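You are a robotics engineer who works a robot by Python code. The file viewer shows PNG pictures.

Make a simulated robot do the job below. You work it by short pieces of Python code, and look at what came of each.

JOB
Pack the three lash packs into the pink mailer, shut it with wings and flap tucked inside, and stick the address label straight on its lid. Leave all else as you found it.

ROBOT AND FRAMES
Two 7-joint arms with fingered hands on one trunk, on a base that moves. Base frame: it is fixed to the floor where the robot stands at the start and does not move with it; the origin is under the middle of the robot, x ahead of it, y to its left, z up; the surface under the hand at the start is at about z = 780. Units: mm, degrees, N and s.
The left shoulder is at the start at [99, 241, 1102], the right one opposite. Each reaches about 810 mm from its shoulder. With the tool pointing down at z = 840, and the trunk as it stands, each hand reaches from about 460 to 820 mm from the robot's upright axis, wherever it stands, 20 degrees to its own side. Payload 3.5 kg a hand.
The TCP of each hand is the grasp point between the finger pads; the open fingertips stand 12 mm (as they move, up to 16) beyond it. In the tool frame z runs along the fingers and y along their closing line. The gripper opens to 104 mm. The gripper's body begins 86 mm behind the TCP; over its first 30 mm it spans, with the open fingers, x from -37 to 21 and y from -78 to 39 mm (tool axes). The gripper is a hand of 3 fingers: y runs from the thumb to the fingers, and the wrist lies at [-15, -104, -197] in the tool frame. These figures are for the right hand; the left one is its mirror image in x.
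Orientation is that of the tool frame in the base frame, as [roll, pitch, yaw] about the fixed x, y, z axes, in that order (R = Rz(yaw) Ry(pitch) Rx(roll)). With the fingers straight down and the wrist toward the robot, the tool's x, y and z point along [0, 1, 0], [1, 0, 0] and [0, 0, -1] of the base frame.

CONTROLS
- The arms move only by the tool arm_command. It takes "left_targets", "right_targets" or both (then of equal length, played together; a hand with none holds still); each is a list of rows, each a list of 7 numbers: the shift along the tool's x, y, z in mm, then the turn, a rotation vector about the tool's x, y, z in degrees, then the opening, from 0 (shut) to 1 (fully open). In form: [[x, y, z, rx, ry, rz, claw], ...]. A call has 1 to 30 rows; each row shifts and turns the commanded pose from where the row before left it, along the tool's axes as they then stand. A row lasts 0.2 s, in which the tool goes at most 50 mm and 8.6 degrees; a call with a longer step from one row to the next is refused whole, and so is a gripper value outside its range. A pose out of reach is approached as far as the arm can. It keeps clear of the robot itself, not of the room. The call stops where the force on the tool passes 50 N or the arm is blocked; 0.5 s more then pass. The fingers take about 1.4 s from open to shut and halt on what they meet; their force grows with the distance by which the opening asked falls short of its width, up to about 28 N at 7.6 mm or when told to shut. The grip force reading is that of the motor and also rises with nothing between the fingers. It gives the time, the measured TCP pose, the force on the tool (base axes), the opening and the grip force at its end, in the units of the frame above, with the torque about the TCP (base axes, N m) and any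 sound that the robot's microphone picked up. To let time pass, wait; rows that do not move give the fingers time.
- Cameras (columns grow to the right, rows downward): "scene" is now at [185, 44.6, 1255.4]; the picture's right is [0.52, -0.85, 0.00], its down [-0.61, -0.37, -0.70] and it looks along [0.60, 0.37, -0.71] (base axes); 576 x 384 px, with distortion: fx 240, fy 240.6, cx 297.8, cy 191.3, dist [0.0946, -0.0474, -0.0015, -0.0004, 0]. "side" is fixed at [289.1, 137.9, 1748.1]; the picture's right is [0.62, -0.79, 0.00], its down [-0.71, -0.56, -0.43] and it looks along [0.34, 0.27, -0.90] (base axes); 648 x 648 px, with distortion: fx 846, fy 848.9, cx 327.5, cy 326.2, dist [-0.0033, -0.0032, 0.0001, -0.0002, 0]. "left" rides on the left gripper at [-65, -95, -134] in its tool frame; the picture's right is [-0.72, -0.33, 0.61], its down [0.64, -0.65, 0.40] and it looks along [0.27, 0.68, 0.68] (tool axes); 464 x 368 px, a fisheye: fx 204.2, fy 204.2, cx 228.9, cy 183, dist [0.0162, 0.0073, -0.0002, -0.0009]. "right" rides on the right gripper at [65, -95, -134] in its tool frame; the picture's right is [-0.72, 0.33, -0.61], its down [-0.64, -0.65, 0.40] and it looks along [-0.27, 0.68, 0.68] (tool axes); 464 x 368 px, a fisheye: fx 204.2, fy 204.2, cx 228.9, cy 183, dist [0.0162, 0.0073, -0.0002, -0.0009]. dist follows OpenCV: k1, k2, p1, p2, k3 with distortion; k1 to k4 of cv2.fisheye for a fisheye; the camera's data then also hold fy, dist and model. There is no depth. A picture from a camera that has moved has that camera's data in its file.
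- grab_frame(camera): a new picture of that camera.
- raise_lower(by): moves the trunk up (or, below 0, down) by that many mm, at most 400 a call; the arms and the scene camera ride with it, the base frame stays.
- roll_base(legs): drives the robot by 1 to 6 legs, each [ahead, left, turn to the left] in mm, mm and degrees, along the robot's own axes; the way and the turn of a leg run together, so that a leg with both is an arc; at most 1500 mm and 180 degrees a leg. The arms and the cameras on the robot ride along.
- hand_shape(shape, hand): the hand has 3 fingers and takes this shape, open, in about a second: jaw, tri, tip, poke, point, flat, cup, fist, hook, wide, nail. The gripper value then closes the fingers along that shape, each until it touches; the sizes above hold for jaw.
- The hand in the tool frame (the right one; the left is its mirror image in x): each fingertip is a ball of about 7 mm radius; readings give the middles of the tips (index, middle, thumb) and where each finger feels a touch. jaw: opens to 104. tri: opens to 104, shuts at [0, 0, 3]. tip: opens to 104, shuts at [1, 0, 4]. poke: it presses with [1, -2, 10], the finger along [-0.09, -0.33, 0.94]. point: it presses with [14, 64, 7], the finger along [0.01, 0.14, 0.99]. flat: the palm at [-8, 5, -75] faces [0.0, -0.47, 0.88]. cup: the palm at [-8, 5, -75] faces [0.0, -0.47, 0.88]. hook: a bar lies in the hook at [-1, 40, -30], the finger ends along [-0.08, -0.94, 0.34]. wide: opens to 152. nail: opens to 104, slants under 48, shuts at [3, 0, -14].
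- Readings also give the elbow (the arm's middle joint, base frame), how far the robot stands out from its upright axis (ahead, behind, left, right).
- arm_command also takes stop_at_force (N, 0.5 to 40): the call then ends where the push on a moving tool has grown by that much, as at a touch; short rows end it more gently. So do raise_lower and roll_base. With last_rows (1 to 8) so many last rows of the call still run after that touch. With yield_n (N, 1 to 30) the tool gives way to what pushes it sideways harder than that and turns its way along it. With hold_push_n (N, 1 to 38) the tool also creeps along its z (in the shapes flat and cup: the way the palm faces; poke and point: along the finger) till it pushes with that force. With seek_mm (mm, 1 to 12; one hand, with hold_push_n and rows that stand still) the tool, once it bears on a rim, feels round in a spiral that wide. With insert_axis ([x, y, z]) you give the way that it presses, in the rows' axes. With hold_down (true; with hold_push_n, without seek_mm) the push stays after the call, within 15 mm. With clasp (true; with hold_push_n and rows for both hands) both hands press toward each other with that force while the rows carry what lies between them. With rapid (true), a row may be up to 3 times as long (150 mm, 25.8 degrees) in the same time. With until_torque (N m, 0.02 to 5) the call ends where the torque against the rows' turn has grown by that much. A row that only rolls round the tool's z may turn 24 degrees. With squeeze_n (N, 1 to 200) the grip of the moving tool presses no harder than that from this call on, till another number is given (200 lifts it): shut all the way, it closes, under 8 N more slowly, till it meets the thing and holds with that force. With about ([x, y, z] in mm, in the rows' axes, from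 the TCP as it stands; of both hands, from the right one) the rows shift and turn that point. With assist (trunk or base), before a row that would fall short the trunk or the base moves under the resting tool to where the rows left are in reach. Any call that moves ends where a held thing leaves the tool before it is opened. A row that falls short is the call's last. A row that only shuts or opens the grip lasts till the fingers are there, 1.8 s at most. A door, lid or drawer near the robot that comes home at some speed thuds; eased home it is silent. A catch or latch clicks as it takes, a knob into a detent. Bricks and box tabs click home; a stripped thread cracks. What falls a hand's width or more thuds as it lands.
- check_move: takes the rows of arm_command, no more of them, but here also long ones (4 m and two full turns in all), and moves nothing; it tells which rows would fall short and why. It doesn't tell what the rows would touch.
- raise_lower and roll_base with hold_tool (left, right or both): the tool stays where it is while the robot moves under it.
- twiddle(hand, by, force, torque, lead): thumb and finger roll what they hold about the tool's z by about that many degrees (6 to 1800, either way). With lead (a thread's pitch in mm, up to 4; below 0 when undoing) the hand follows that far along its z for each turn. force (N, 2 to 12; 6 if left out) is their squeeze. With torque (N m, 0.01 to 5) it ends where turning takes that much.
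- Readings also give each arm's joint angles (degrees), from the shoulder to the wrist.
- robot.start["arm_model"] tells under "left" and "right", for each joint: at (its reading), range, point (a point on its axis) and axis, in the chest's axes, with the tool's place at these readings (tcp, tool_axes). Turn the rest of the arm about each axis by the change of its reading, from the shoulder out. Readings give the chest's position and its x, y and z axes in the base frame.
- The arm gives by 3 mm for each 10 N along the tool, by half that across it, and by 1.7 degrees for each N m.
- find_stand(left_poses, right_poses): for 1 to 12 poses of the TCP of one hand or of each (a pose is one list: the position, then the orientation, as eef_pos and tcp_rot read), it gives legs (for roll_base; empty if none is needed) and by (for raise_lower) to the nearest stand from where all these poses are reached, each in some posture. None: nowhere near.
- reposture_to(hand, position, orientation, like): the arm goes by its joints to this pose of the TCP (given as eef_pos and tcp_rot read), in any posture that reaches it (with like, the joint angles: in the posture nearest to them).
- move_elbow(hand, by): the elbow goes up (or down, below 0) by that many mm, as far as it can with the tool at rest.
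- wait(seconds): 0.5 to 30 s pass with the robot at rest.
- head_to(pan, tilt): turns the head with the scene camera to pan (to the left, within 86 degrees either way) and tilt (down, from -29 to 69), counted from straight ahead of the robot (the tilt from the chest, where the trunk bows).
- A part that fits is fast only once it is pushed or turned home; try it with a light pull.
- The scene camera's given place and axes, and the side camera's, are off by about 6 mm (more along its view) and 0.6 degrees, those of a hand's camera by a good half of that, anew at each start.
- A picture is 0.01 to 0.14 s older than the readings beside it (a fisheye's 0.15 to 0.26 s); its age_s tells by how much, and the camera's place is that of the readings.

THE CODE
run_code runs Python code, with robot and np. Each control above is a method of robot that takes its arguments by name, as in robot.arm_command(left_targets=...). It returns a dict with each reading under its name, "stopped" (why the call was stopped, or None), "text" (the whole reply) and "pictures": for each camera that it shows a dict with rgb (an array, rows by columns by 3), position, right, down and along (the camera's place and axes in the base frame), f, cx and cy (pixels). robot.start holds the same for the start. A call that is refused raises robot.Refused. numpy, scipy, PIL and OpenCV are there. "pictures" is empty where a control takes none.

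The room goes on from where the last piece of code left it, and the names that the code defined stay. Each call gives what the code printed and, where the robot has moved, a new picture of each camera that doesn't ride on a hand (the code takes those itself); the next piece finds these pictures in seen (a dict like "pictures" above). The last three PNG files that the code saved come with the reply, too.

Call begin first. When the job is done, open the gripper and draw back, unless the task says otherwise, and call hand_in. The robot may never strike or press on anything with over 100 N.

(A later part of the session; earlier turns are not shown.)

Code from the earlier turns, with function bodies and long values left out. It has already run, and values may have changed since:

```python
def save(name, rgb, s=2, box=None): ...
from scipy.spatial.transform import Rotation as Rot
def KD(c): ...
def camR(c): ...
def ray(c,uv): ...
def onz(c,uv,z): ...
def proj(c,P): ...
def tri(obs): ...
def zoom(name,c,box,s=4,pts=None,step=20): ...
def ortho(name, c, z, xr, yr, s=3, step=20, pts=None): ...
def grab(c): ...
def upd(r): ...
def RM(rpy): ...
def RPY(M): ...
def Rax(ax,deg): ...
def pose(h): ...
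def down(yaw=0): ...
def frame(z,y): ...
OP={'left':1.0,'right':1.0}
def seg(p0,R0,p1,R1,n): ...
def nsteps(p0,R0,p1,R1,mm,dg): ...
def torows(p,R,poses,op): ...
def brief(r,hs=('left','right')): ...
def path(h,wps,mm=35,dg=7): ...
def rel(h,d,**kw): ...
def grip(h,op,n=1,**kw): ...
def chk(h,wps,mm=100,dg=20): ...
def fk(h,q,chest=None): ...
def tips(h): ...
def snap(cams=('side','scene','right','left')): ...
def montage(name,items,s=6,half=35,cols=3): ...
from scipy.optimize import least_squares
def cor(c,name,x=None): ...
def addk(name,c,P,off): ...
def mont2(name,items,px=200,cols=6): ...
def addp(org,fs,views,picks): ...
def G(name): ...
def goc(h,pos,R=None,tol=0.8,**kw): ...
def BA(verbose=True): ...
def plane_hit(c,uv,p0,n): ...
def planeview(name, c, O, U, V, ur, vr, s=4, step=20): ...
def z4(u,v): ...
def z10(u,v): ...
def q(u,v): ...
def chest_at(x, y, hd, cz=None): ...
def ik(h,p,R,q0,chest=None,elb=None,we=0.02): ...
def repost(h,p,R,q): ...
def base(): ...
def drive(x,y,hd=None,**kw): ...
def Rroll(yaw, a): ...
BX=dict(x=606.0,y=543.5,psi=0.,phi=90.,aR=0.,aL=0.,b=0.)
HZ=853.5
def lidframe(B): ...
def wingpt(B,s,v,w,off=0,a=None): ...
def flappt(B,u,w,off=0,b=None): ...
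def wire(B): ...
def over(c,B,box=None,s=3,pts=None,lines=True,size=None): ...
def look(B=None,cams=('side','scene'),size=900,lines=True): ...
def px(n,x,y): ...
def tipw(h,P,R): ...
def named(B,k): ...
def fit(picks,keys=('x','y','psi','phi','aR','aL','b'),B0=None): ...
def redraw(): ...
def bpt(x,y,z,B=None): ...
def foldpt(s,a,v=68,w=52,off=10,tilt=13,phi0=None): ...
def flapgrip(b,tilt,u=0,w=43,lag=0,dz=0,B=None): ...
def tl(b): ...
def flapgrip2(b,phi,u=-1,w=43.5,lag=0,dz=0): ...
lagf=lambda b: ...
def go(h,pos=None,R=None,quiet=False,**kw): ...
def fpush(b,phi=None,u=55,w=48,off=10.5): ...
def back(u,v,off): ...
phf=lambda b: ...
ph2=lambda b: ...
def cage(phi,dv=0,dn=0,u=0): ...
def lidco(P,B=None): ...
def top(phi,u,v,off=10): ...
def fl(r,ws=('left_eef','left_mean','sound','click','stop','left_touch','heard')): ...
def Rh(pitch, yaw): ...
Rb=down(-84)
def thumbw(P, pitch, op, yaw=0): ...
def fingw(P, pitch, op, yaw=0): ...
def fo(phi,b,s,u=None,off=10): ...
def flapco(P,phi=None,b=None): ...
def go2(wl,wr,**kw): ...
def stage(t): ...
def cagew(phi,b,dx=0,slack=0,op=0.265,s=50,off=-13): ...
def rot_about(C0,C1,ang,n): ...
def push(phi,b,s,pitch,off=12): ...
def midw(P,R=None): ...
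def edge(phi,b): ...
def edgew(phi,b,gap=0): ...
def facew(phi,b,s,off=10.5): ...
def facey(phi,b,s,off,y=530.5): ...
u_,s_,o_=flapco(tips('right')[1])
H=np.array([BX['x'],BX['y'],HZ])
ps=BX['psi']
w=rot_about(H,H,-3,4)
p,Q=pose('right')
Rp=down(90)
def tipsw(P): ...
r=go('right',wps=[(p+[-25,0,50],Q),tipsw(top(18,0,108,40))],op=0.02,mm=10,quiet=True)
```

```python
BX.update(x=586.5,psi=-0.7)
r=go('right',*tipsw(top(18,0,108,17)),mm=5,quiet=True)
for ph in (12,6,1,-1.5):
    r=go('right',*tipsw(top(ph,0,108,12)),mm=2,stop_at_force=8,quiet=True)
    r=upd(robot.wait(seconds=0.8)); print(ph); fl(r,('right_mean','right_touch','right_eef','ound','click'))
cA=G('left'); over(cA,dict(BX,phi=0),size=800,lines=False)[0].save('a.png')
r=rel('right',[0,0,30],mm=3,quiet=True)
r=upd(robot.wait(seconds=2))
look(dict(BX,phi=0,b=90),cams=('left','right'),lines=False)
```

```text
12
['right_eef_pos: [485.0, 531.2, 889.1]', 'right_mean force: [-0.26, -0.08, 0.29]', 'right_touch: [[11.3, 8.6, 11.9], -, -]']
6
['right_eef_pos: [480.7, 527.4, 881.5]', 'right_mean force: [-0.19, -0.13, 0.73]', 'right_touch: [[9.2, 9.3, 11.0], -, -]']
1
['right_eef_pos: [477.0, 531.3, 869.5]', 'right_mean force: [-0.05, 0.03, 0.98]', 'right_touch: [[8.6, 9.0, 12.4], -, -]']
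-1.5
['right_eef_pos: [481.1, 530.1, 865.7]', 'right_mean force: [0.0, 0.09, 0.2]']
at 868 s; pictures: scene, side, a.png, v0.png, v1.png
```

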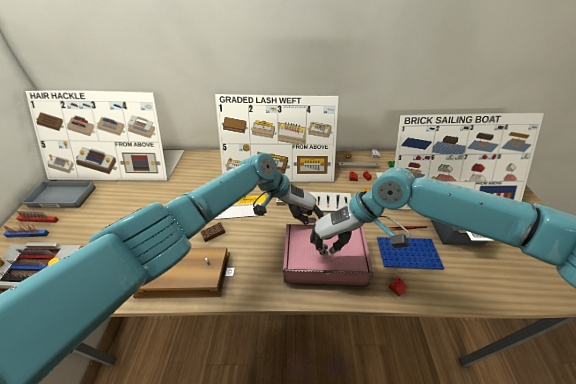

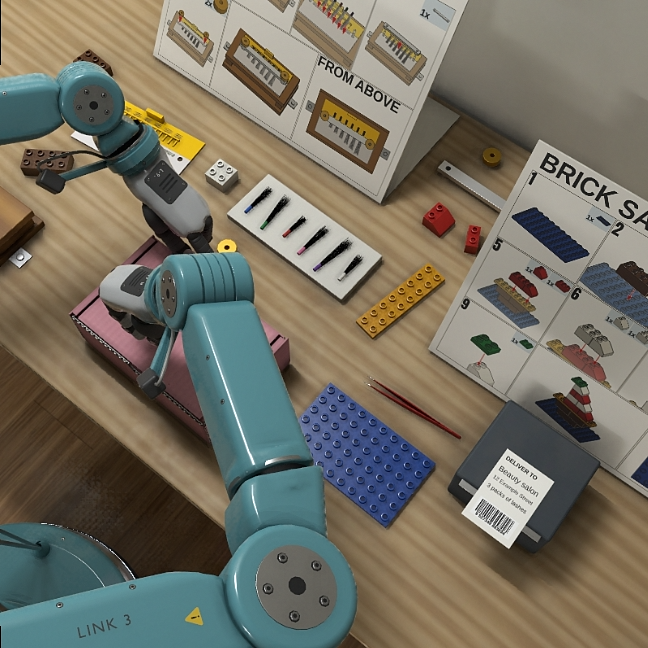

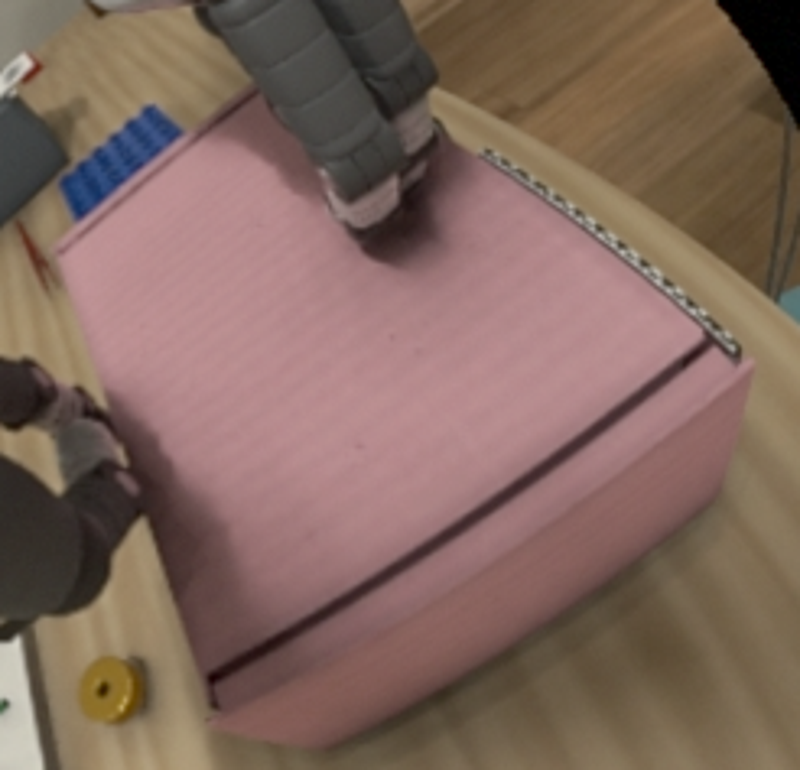

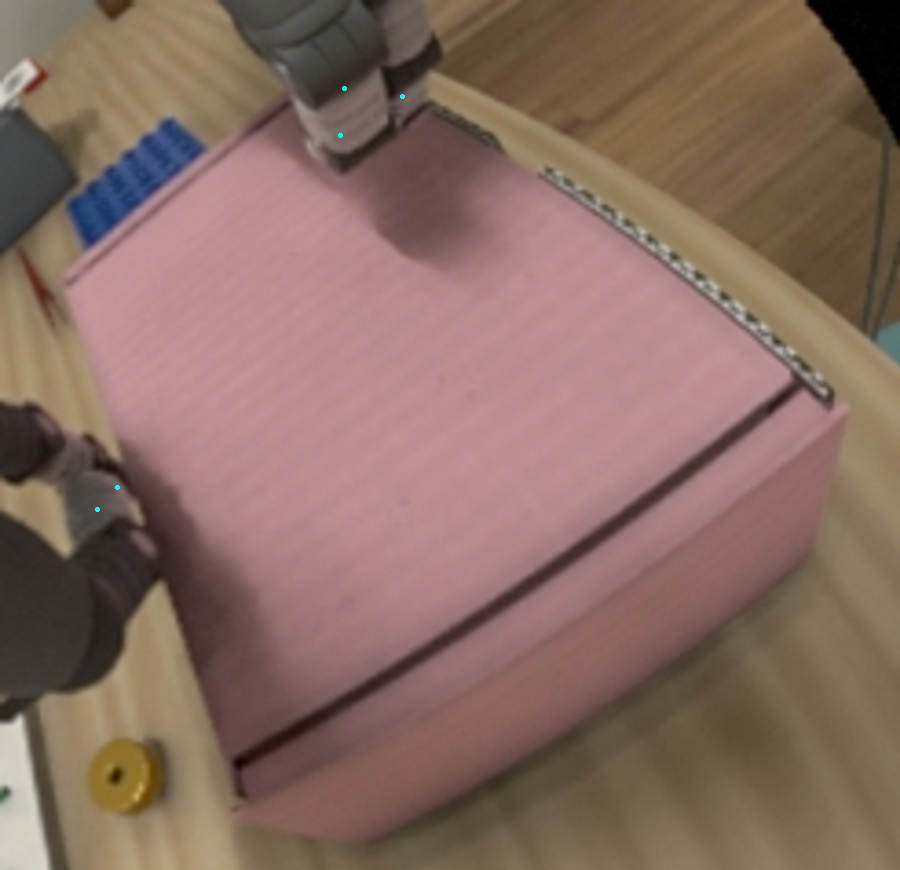

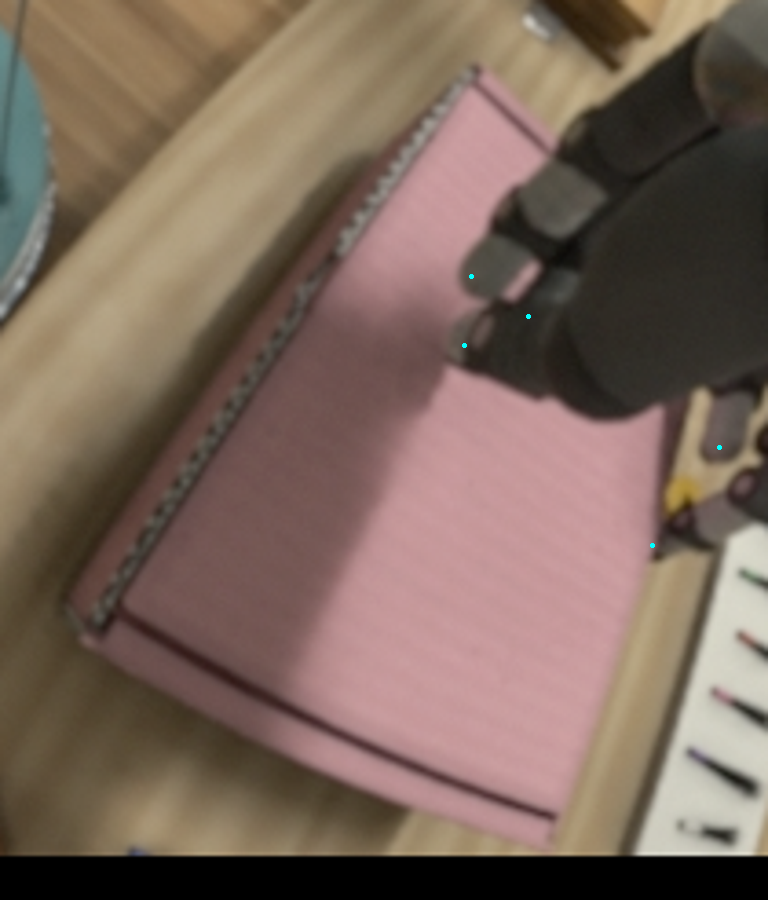

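```python
Pb=tips('left')[0]
go('left',wps=[tipw('left',Pb+[4,0,0],Rb),tipw('left',Pb+[4,0,45],Rb),tipw('left',[540,660,960],Rb)],mm=12,quiet=True)
p,Q=pose('right')
w=[(p+[0,0,70],Q),(np.array([450,330,980.]),Rh(70,-50)),(np.array([450,180,950.]),Rh(45,0)),(np.array([470,114,900.]),Rh(20,0))]
chk('right',w)
r=go('right',wps=w,op=0.3,mm=25)
for n in ('right','scene','side'):
    c=G(n); uv=proj(c,np.array([[585,114,858.]]))[0]; h_=70 if n!='scene' else 50
    if n=='right': h_=100
    zoom(n[:2]+'.png',c,(int(uv[0]-h_),int(uv[1]-h_),int(uv[0]+h_),int(uv[1]+h_)),450/h_)
```

```text
every row is in reach
right fingertips at the last pose, as now bent (base frame): [[472.0, 109.0, 891.0], [471.0, 126.0, 892.0], [477.0, 115.0, 908.0]]
t=877.4 stop=None
 right p=[471.6, 114.2, 903.0] rpy=[-109.6, 0.1, -89.6] F=[0.3, 0.4, 0.1] T=[0.03, 0.01, -0.01] gap=31.5 gf=0.1
   q=[58.0, 93.0, -93.0, 112.0, 41.8, -24.9, -129.1] elbow=[111.8, 65.4, 1245.4]
   right joints allow a turn about the tool's z of: [10.0, -160.0]
   err [1.6 0.2 3. ] 0.6 deg
at 877 s; pictures: scene, side, ri.png, sc.png, si.png
```

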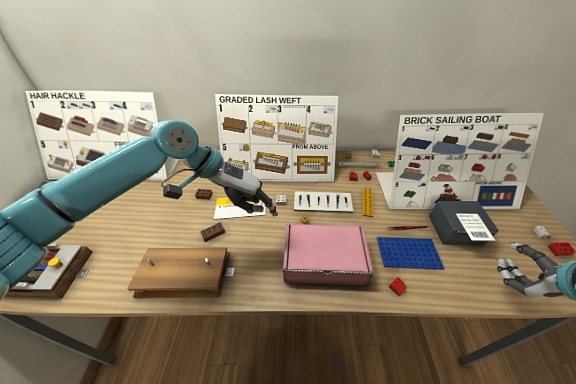

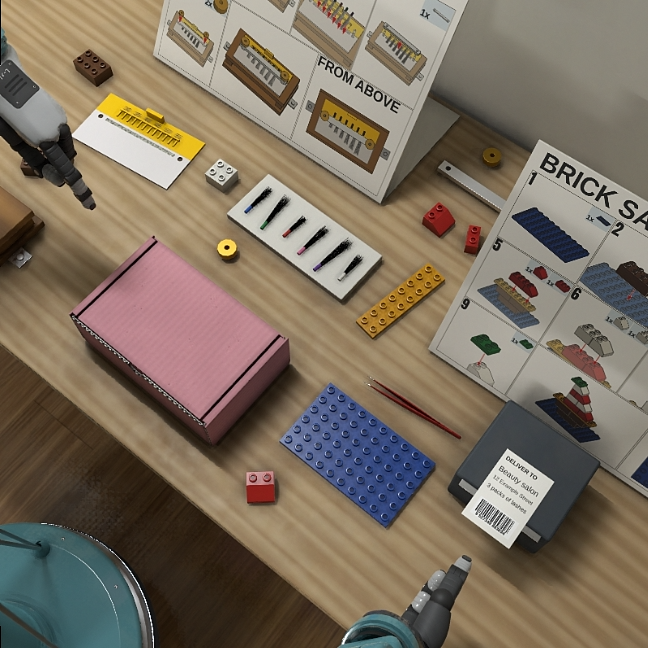

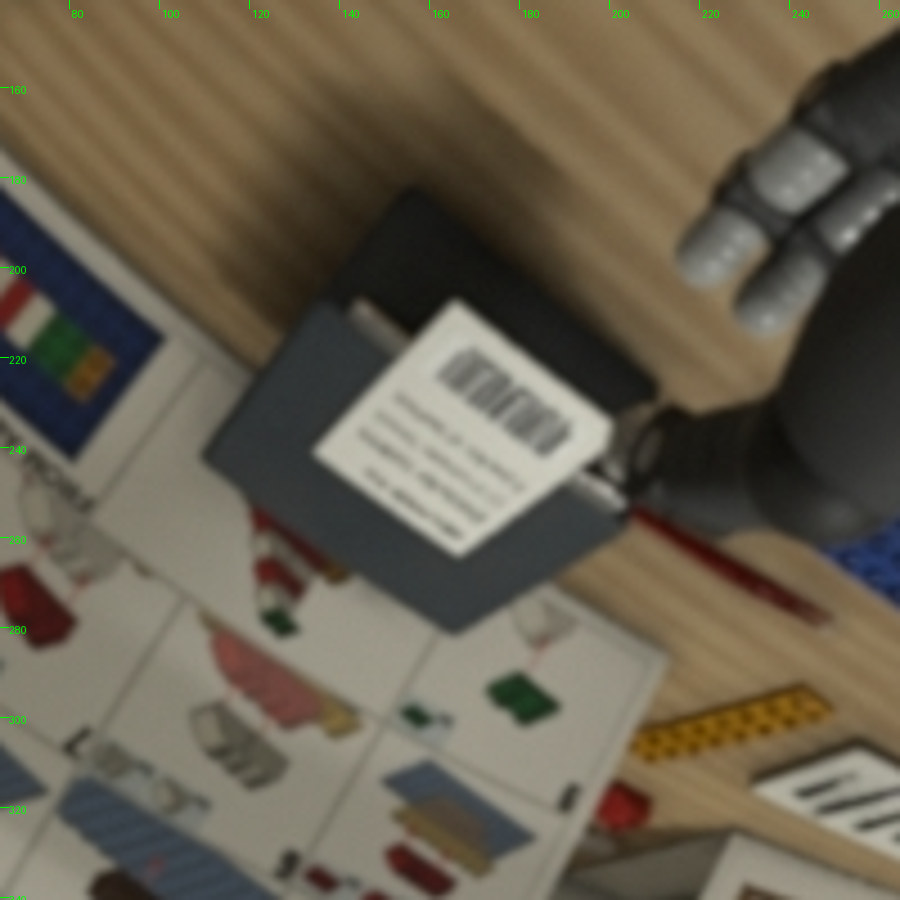

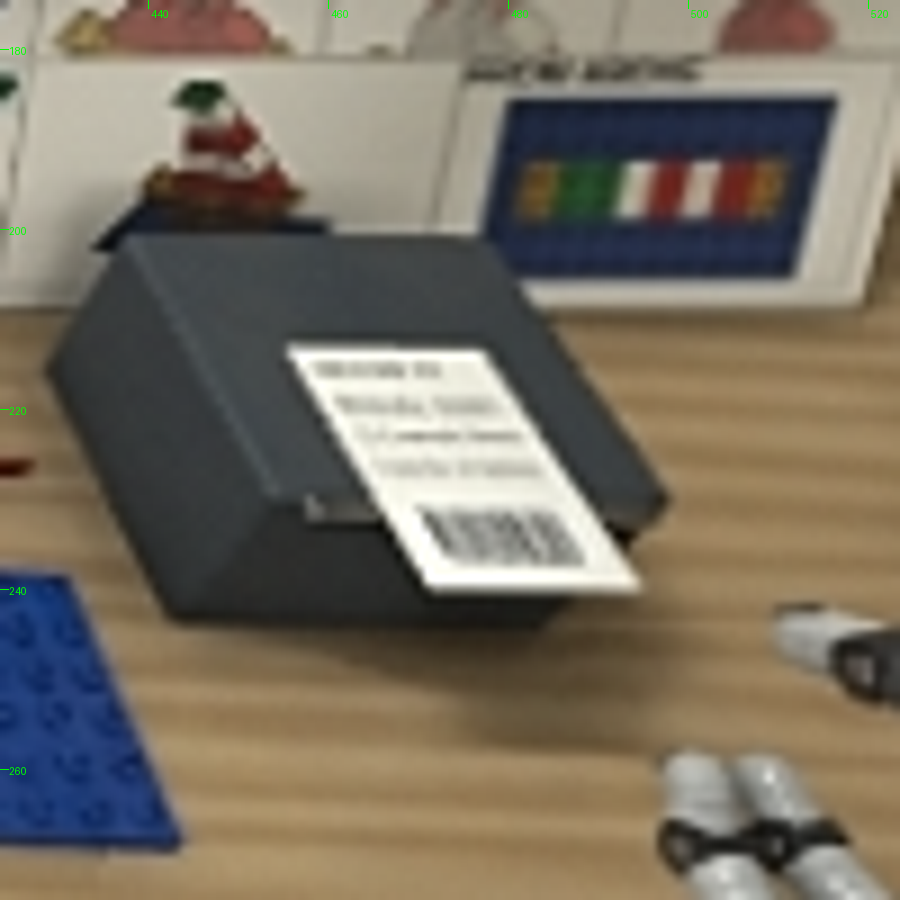

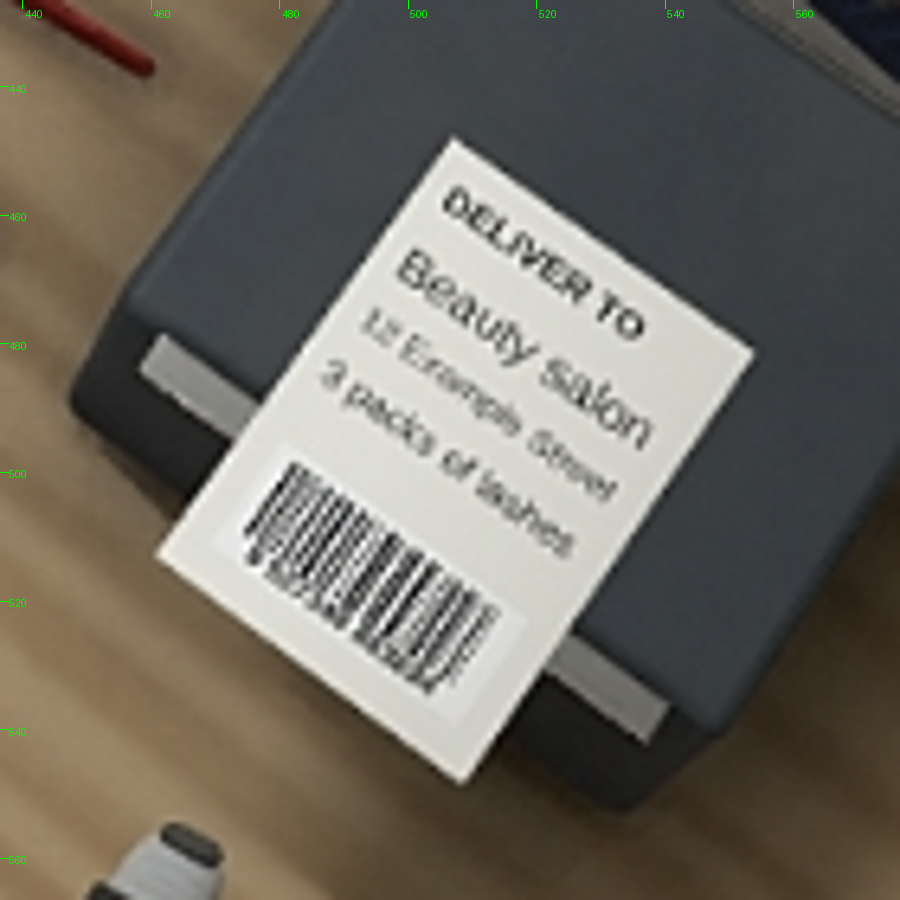

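```python
CC={};BB_={}
for n in ('right','scene','side'):
    c=G(n); uv=proj(c,np.array([[585,114,858.]]))[0]; h_={'right':100,'scene':50,'side':70}[n]
    CC[n]=c; BB_[n]=(int(uv[0]-h_),int(uv[1]-h_),450/h_)
def P_(n,x,y): o=BB_[n]; return np.array([x/o[2]+o[0]-.5,y/o[2]+o[1]-.5])
pk={'nl':{'side':(156,553),'scene':(428,591),'right':(622,425)},'nr':{'side':(463,784),'scene':(645,591),'right':(456,297)},
    'fl':{'side':(453,137),'scene':(285,344),'right':(459,558)},'fr':{'side':(756,353),'scene':(484,347),'right':(312,452)},
    'barL':{'side':(140,367),'scene':(310,520)},'barR':{'side':(649,742),'right':(358,298)}}
def tri2(obs):
    def f(X): return np.concatenate([proj(c,X[None])[0]-uv for c,uv in obs])
    s=least_squares(f,np.array([580,114,858.])); return s.x,np.abs(s.fun).max()
for k,v in pk.items():
    print(k,tri2([(CC[n],P_(n,*xy)) for n,xy in v.items() if not (k=='nl' and n=='right')]), 'side on z858', onz(CC['side'],P_('side',*v['side']),858) if True else '')
```

```text
nl (array([541. , 144.4, 856.3]), np.float64(0.41704747676402576)) side on z858 [540.8 144.5 858. ]
nr (array([541.2,  83.6, 852.9]), np.float64(1.2209416412333667)) side on z858 [540.5  84.5 858. ]
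fl (array([631.1, 144.3, 856.6]), np.float64(0.3803938148521695)) side on z858 [630.6 144.3 858. ]
fr (array([630.8,  83.8, 856.4]), np.float64(0.5581154522459997)) side on z858 [630.4  84.2 858. ]
barL (array([566.4, 164.1, 853.1]), np.float64(0.048925683703458844)) side on z858 [564.8 164.  858. ]
barR (array([567.6,  63.7, 848.5]), np.float64(0.1790404068829048)) side on z858 [564.7  64.3 858. ]
at 877 s; pictures: none, as the robot has not moved
```

```python
R0=Rh(0,0)
w=[(np.array([500,114.2,860.]),R0),(np.array([528,114.2,856.5]),R0)]
chk('right',w+[(np.array([547.5,114.2,856.5]),R0)])
r=go('right',wps=w,op=0.22,mm=10,dg=4,quiet=True)
goc('right',np.array([547.5,114.2,856.3]),R0,mm=4,stop_at_force=4)
print(tips('right'))
def lablook(P,names=('right','scene','side'),pts=None):
    for n in names:
        c=G(n); CC[n]=c; uv=proj(c,np.array([P],float))[0]; h_={'right':110,'scene':55,'side':75,'left':110}[n]
        BB_[n]=(int(uv[0]-h_),int(uv[1]-h_),450/h_)
        zoom(n[:2]+'.png',c,(int(uv[0]-h_),int(uv[1]-h_),int(uv[0]-h_)+2*h_,int(uv[1]-h_)+2*h_),450/h_,pts=tips('right') if pts is None else pts,step=0)
lablook([565,114,858])
```

```text
every row is in reach
right fingertips at the last pose, as now bent (base frame): [[550.0, 108.0, 830.0], [550.0, 125.0, 830.0], [549.0, 114.0, 876.0]]
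t=882.0 stop=None
 right p=[547.2, 116.9, 856.8] rpy=[-90.0, 0.0, -90.1] F=[0.9, -0.2, -0.3] T=[0.0, -0.02, 0.0] gap=21.4 gf=0.1
   q=[54.6, 75.2, -100.8, 91.0, -41.7, -21.6, -47.3] elbow=[182.8, 83.7, 1176.4]
   right joints allow a turn about the tool's z of: [0.0, -140.0]
[[551.3 111.8 838.4]
 [550.9 128.2 839.1]
 [549.6 116.7 875.8]]
at 882 s; pictures: scene, side, ri.png, sc.png, si.png
```

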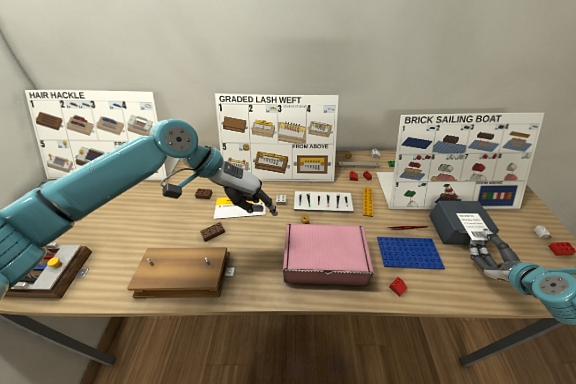

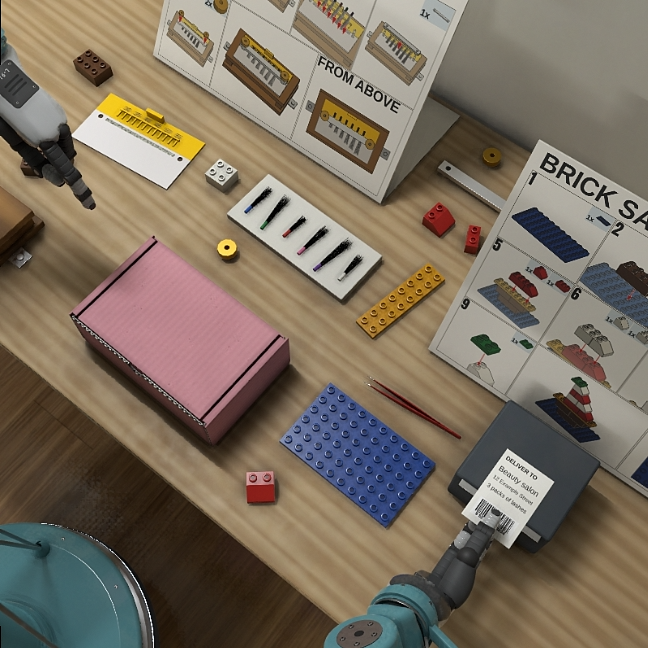

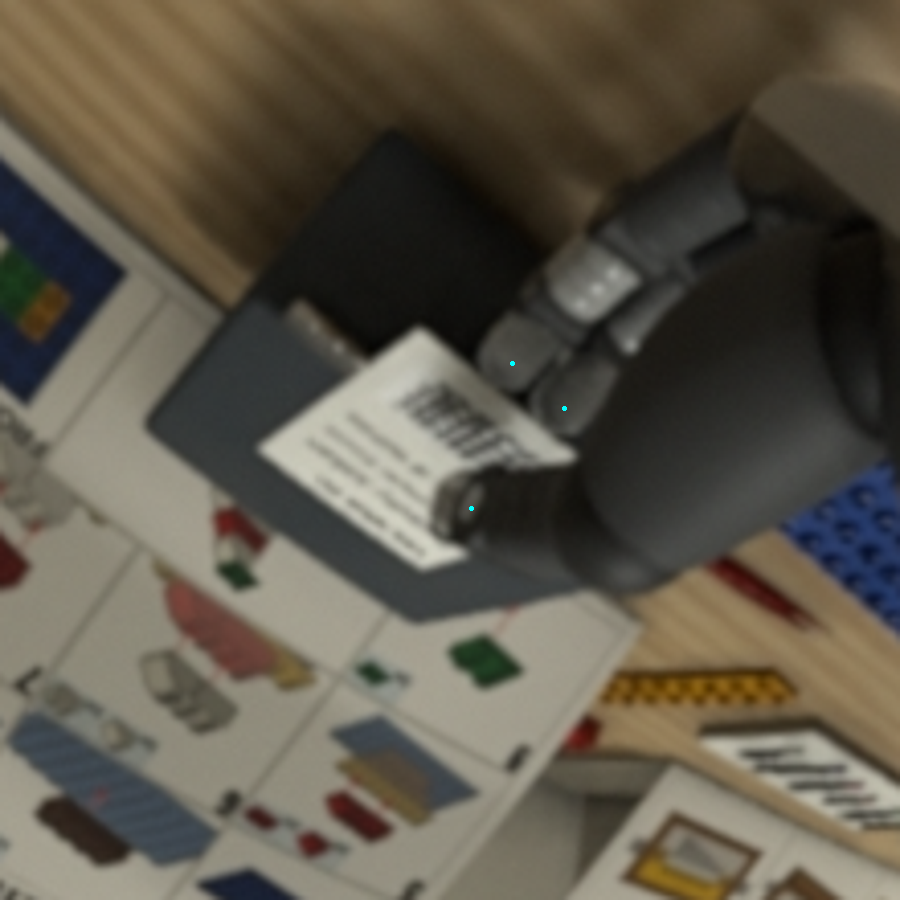

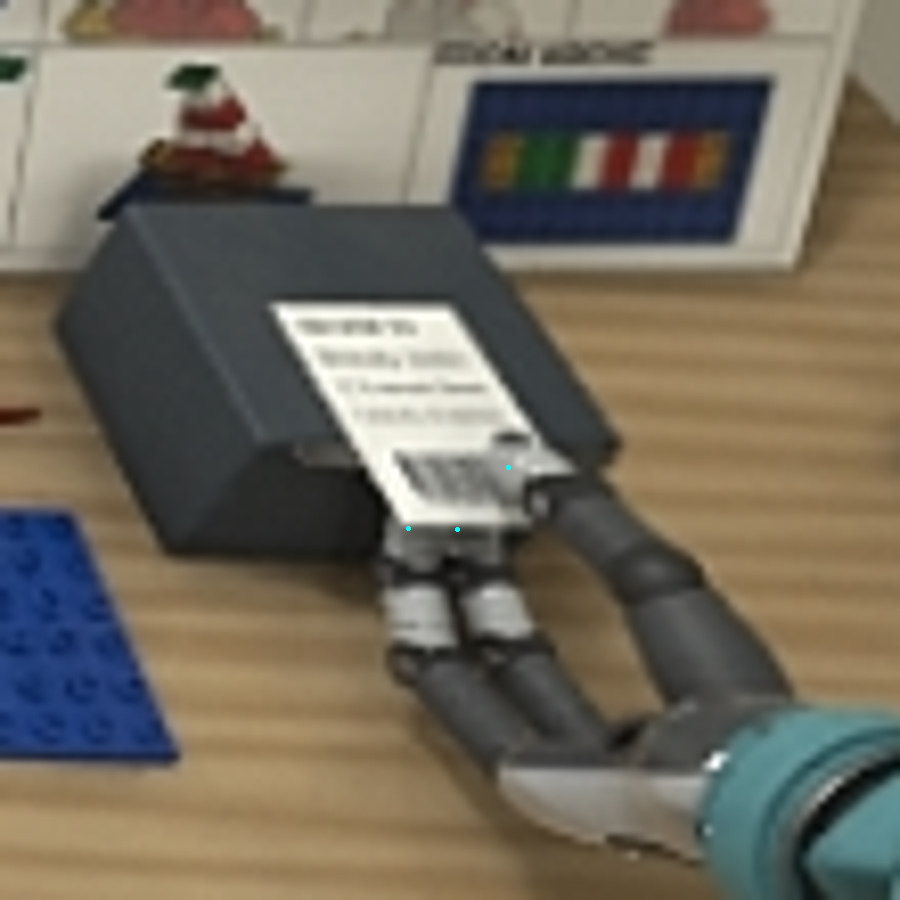

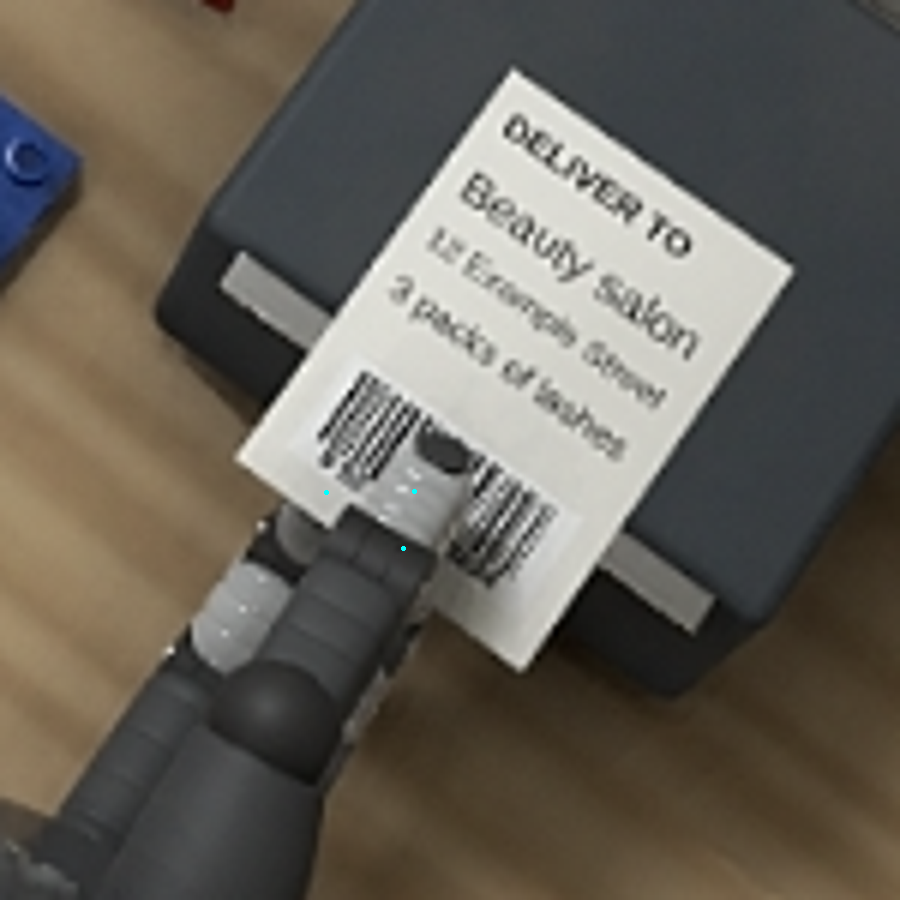

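```python
goc('right',np.array([548,113,856.5]),R0,mm=3)
r=upd(robot.arm_command(right_targets=[[0,0,0,0,0,0,o] for o in (0.17,0.12,0.08,0.04,0.0,0,0,0)],squeeze_n=12)); OP['right']=0.0; brief(r,('right',))
r=upd(robot.wait(seconds=1)); fl(r,('right_mean','right_touch','right_fing','right_grip','right_eef'))
print(tips('right'))
lablook([565,114,858])
```

```text
t=883.3 stop=None
 right p=[546.0, 114.1, 856.2] rpy=[-89.5, 0.0, -90.0] F=[0.2, 0.2, 0.5] T=[0.0, -0.02, -0.02] gap=21.4 gf=0.0
   q=[53.4, 75.1, -99.9, 90.4, -44.2, -21.8, -45.1] elbow=[179.3, 82.4, 1179.0]
   right joints allow a turn about the tool's z of: [0.0, -140.0]
t=886.6 stop=None
 right p=[546.3, 114.2, 856.5] rpy=[-89.5, 0.0, -90.0] F=[0.7, 0.5, -0.6] T=[-0.01, 0.01, -0.01] gap=0.1 gf=12.3
   q=[53.4, 75.1, -99.9, 90.4, -44.2, -21.7, -45.0] elbow=[181.3, 80.7, 1176.0]
   left_mean force: [-0.05, 0.07, -0.05]
   right_mean force: [0.05, 0.02, 0.05]
   right_touch: [[4.9, 0.3, 2.3], [-10.7, -0.6, 3.6], [-0.4, 0.1, 3.2]]
   right joints allow a turn about the tool's z of: [0.0, -140.0]
['right_eef_pos: [546.3, 114.2, 856.5]', 'right_mean force: [0.1, -0.31, 0.4]', 'right_finger_gap: 0.1', 'right_grip_force: 11.9', 'right_fingertips: [[5.2, 5.1, 4.1], [-10.7, 5.2, 3.3], [0.4, -5.5, 3.3]]', 'right_touch: [[4.5, 0.3, 2.0], [-11.5, -0.6, 3.0], [0.5, 0.1, 2.7]]']
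[[550.4 109.  851.4]
 [549.6 124.9 851.3]
 [549.6 113.8 862. ]]
at 888 s; pictures: scene, side, ri.png, sc.png, si.png
```

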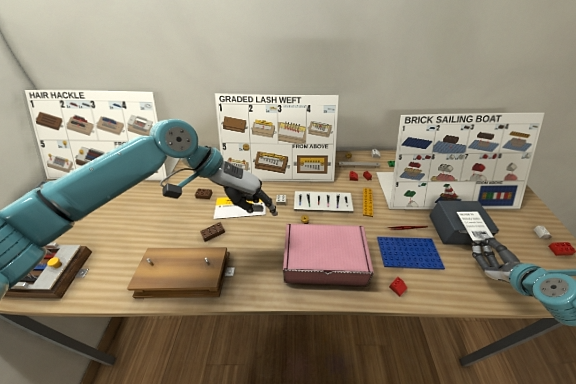

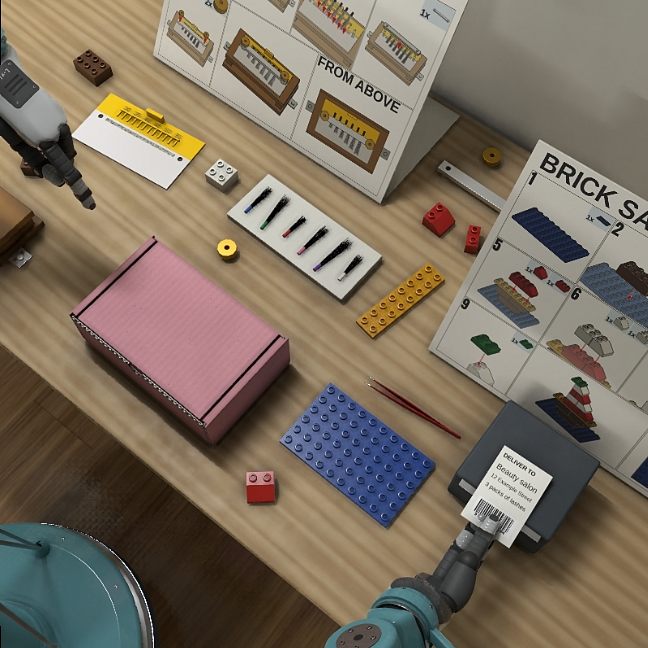

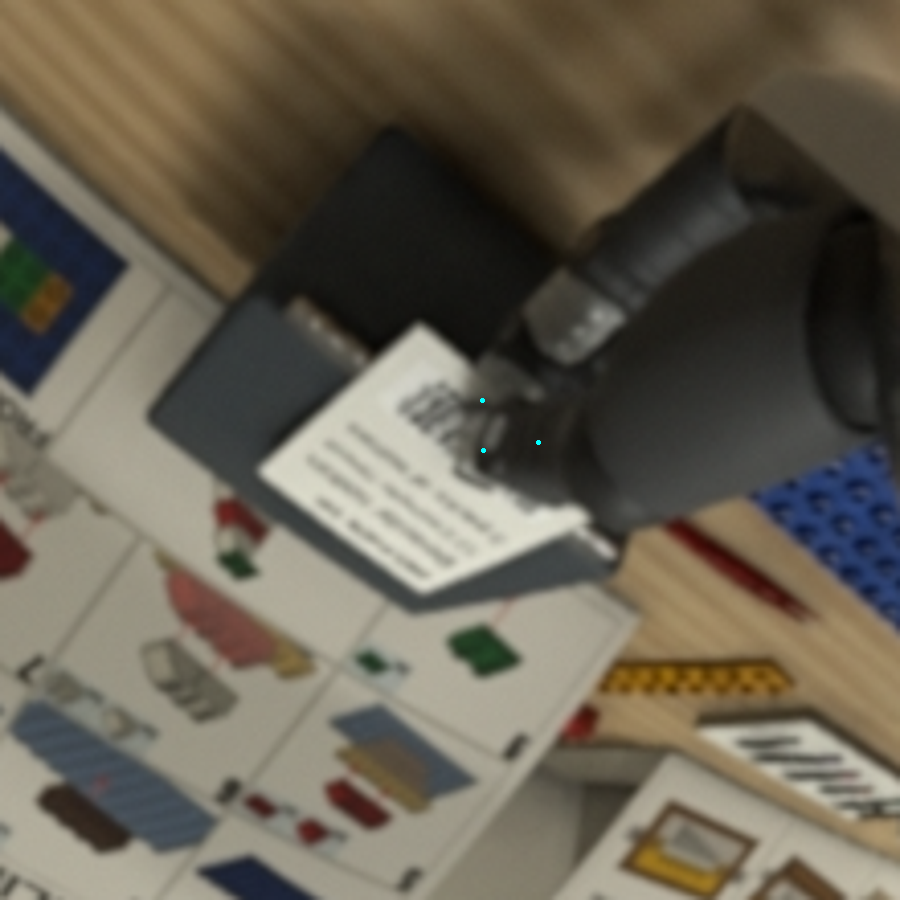

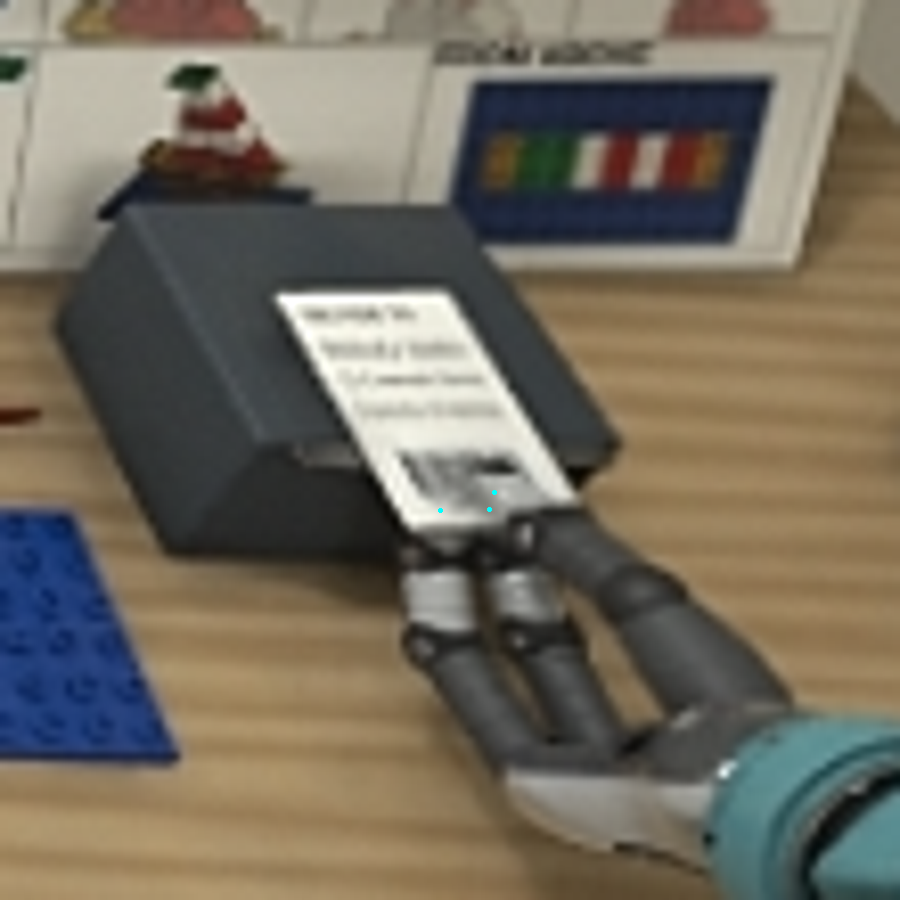

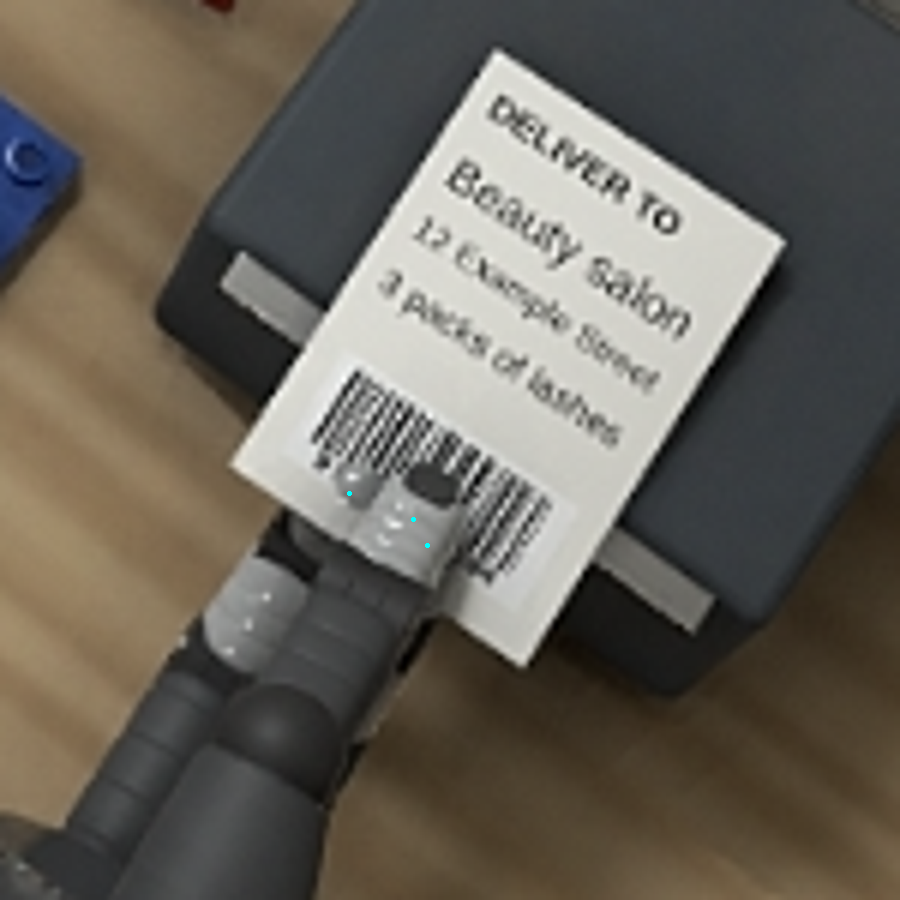

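```python
r=rel('right',[-4,0,15],mm=3,stop_at_force=5,quiet=True); fl(r,('right_wrist_f','stop'))
r=rel('right',[-16,0,35],mm=6,stop_at_force=5)
p,Q=pose('right')
lablook(p+Q@[0,0,35])
```

```text
['right_wrist_force: [0.1, -0.5, -0.6]']
t=891.3 stop=None
 right p=[526.3, 112.6, 905.4] rpy=[-89.5, 0.0, -90.1] F=[1.3, 0.3, 0.7] T=[0.01, 0.0, 0.01] gap=0.1 gf=12.1
   q=[58.5, 84.8, -101.0, 102.8, -32.4, -21.5, -58.2] elbow=[142.6, 71.6, 1211.2]
   right_touch: [[5.7, 0.4, 2.4], [-11.2, 0.7, 3.0], [-0.6, -0.5, 3.1]]
   right joints allow a turn about the tool's z of: [0.0, -200.0]
   err [-0.4 -2.2  0.1] 0.1 deg
at 891 s; pictures: scene, side, ri.png, sc.png, si.png
```

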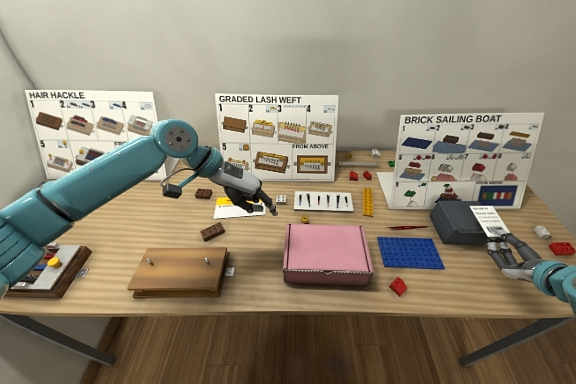

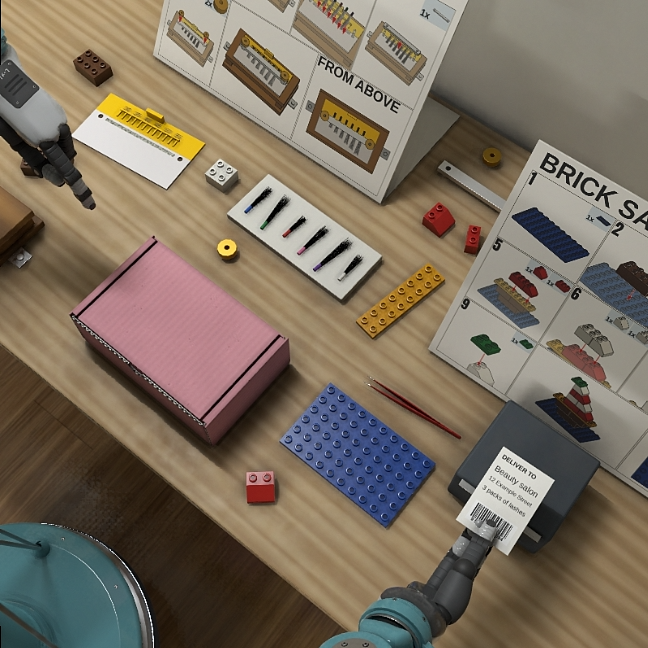

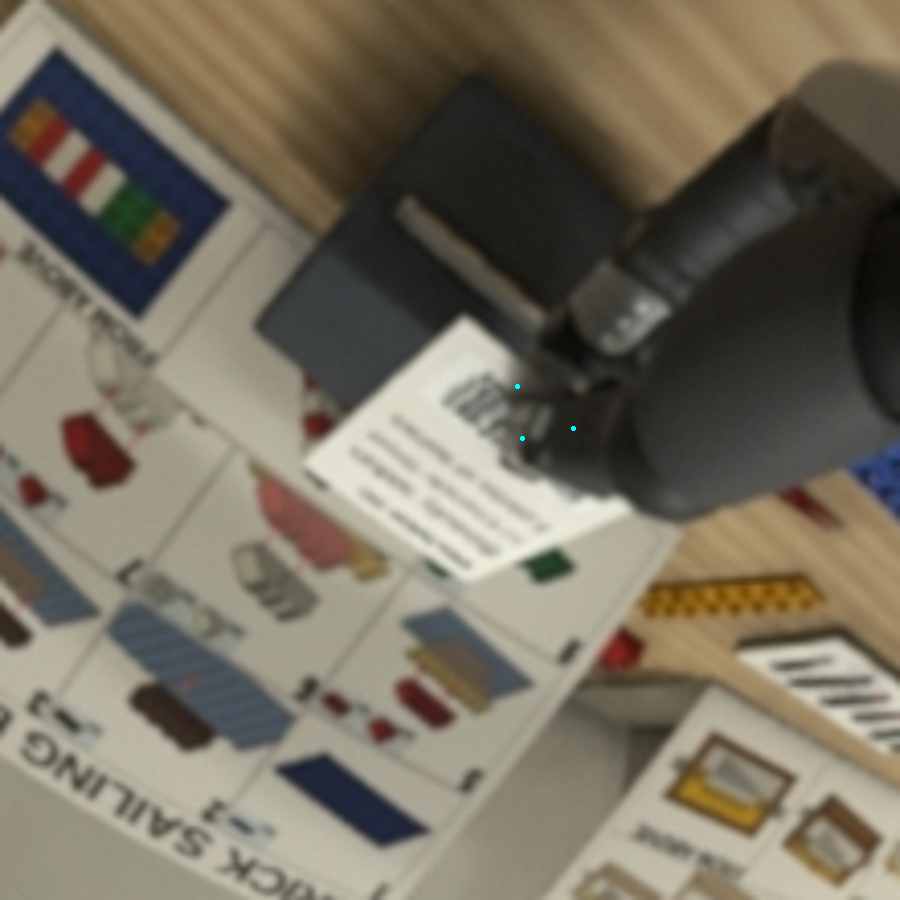

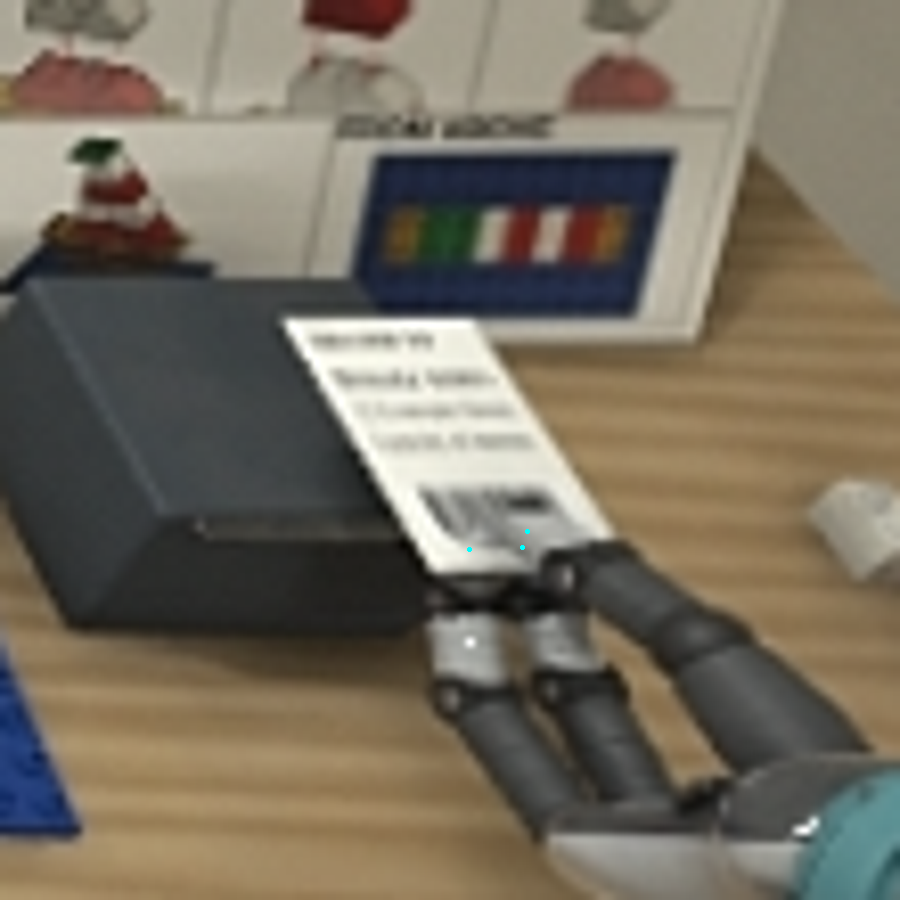

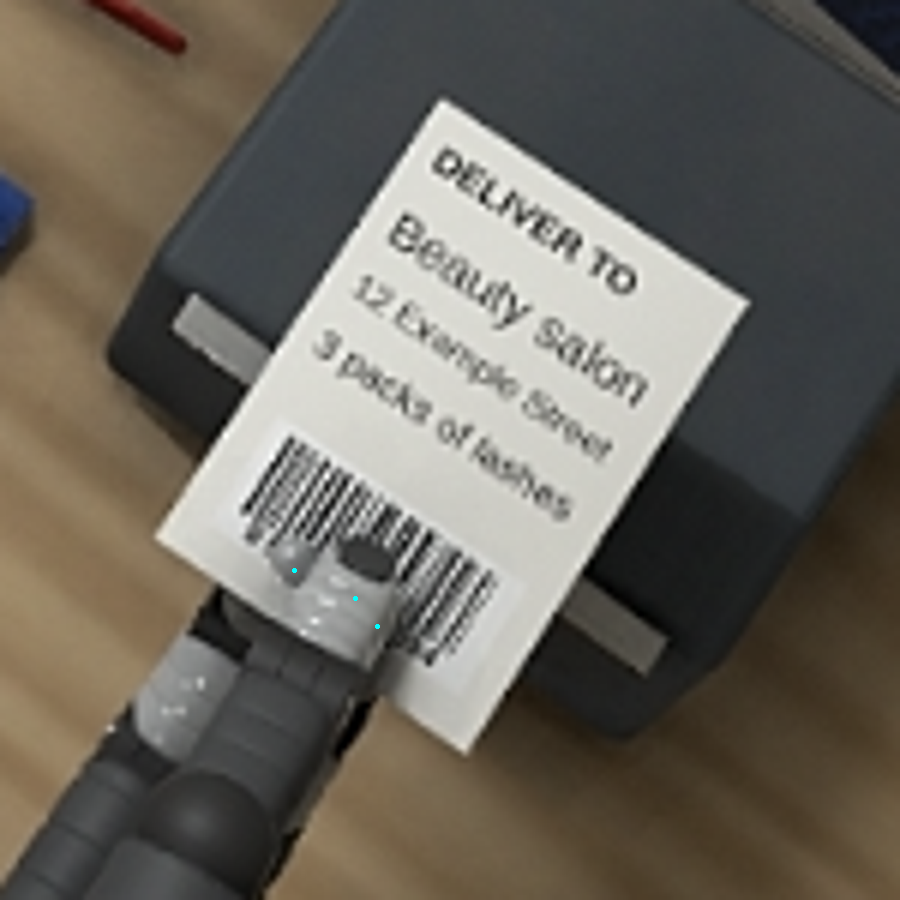

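```python
LC={'nl':np.array([-45,30,0.]),'nr':np.array([-45,-30,0.]),'fl':np.array([45,30,0.]),'fr':np.array([45,-30,0.])}
def labfit(pk,x0):
    obs=[(CC[n],P_(n,*xy),LC[k]) for k,v in pk.items() for n,xy in v.items()]
    def f(x):
        Rm=Rot.from_euler('xyz',x[3:],degrees=True).as_matrix()
        return np.concatenate([proj(c,(x[:3]+Rm@L)[None])[0]-uv for c,uv,L in obs])
    s=least_squares(f,np.array(x0,float)); print(s.x,np.abs(s.fun).max())
    return s.x[:3],Rot.from_euler('xyz',s.x[3:],degrees=True).as_matrix()
pk={'nl':{'side':(156,539),'scene':(430,573)},'nr':{'side':(466,755),'right':(464,314)},
    'fl':{'side':(442,97),'scene':(283,318),'right':(466,585)},'fr':{'side':(751,301),'scene':(475,318),'right':(302,464)}}
Lp,LR=labfit(pk,[565,113,908,0,0,0])
p,Q=pose('right'); Lt=Q.T@(Lp-p); LRt=Q.T@LR; print('label in tool',Lt,Rot.from_matrix(R0@LRt).as_euler('xyz',degrees=True))
look(dict(BX,phi=-1.5,b=90),cams=('side','left','scene'),lines=False)
```

```text
[564.  117.  908.9   2.4  -6.5   2.3] 2.0921429005325365
label in tool [-4.5 -3.2 37.7] [ 2.5 -6.   2.4]
at 891 s; pictures: v0.png, v1.png, v2.png
```

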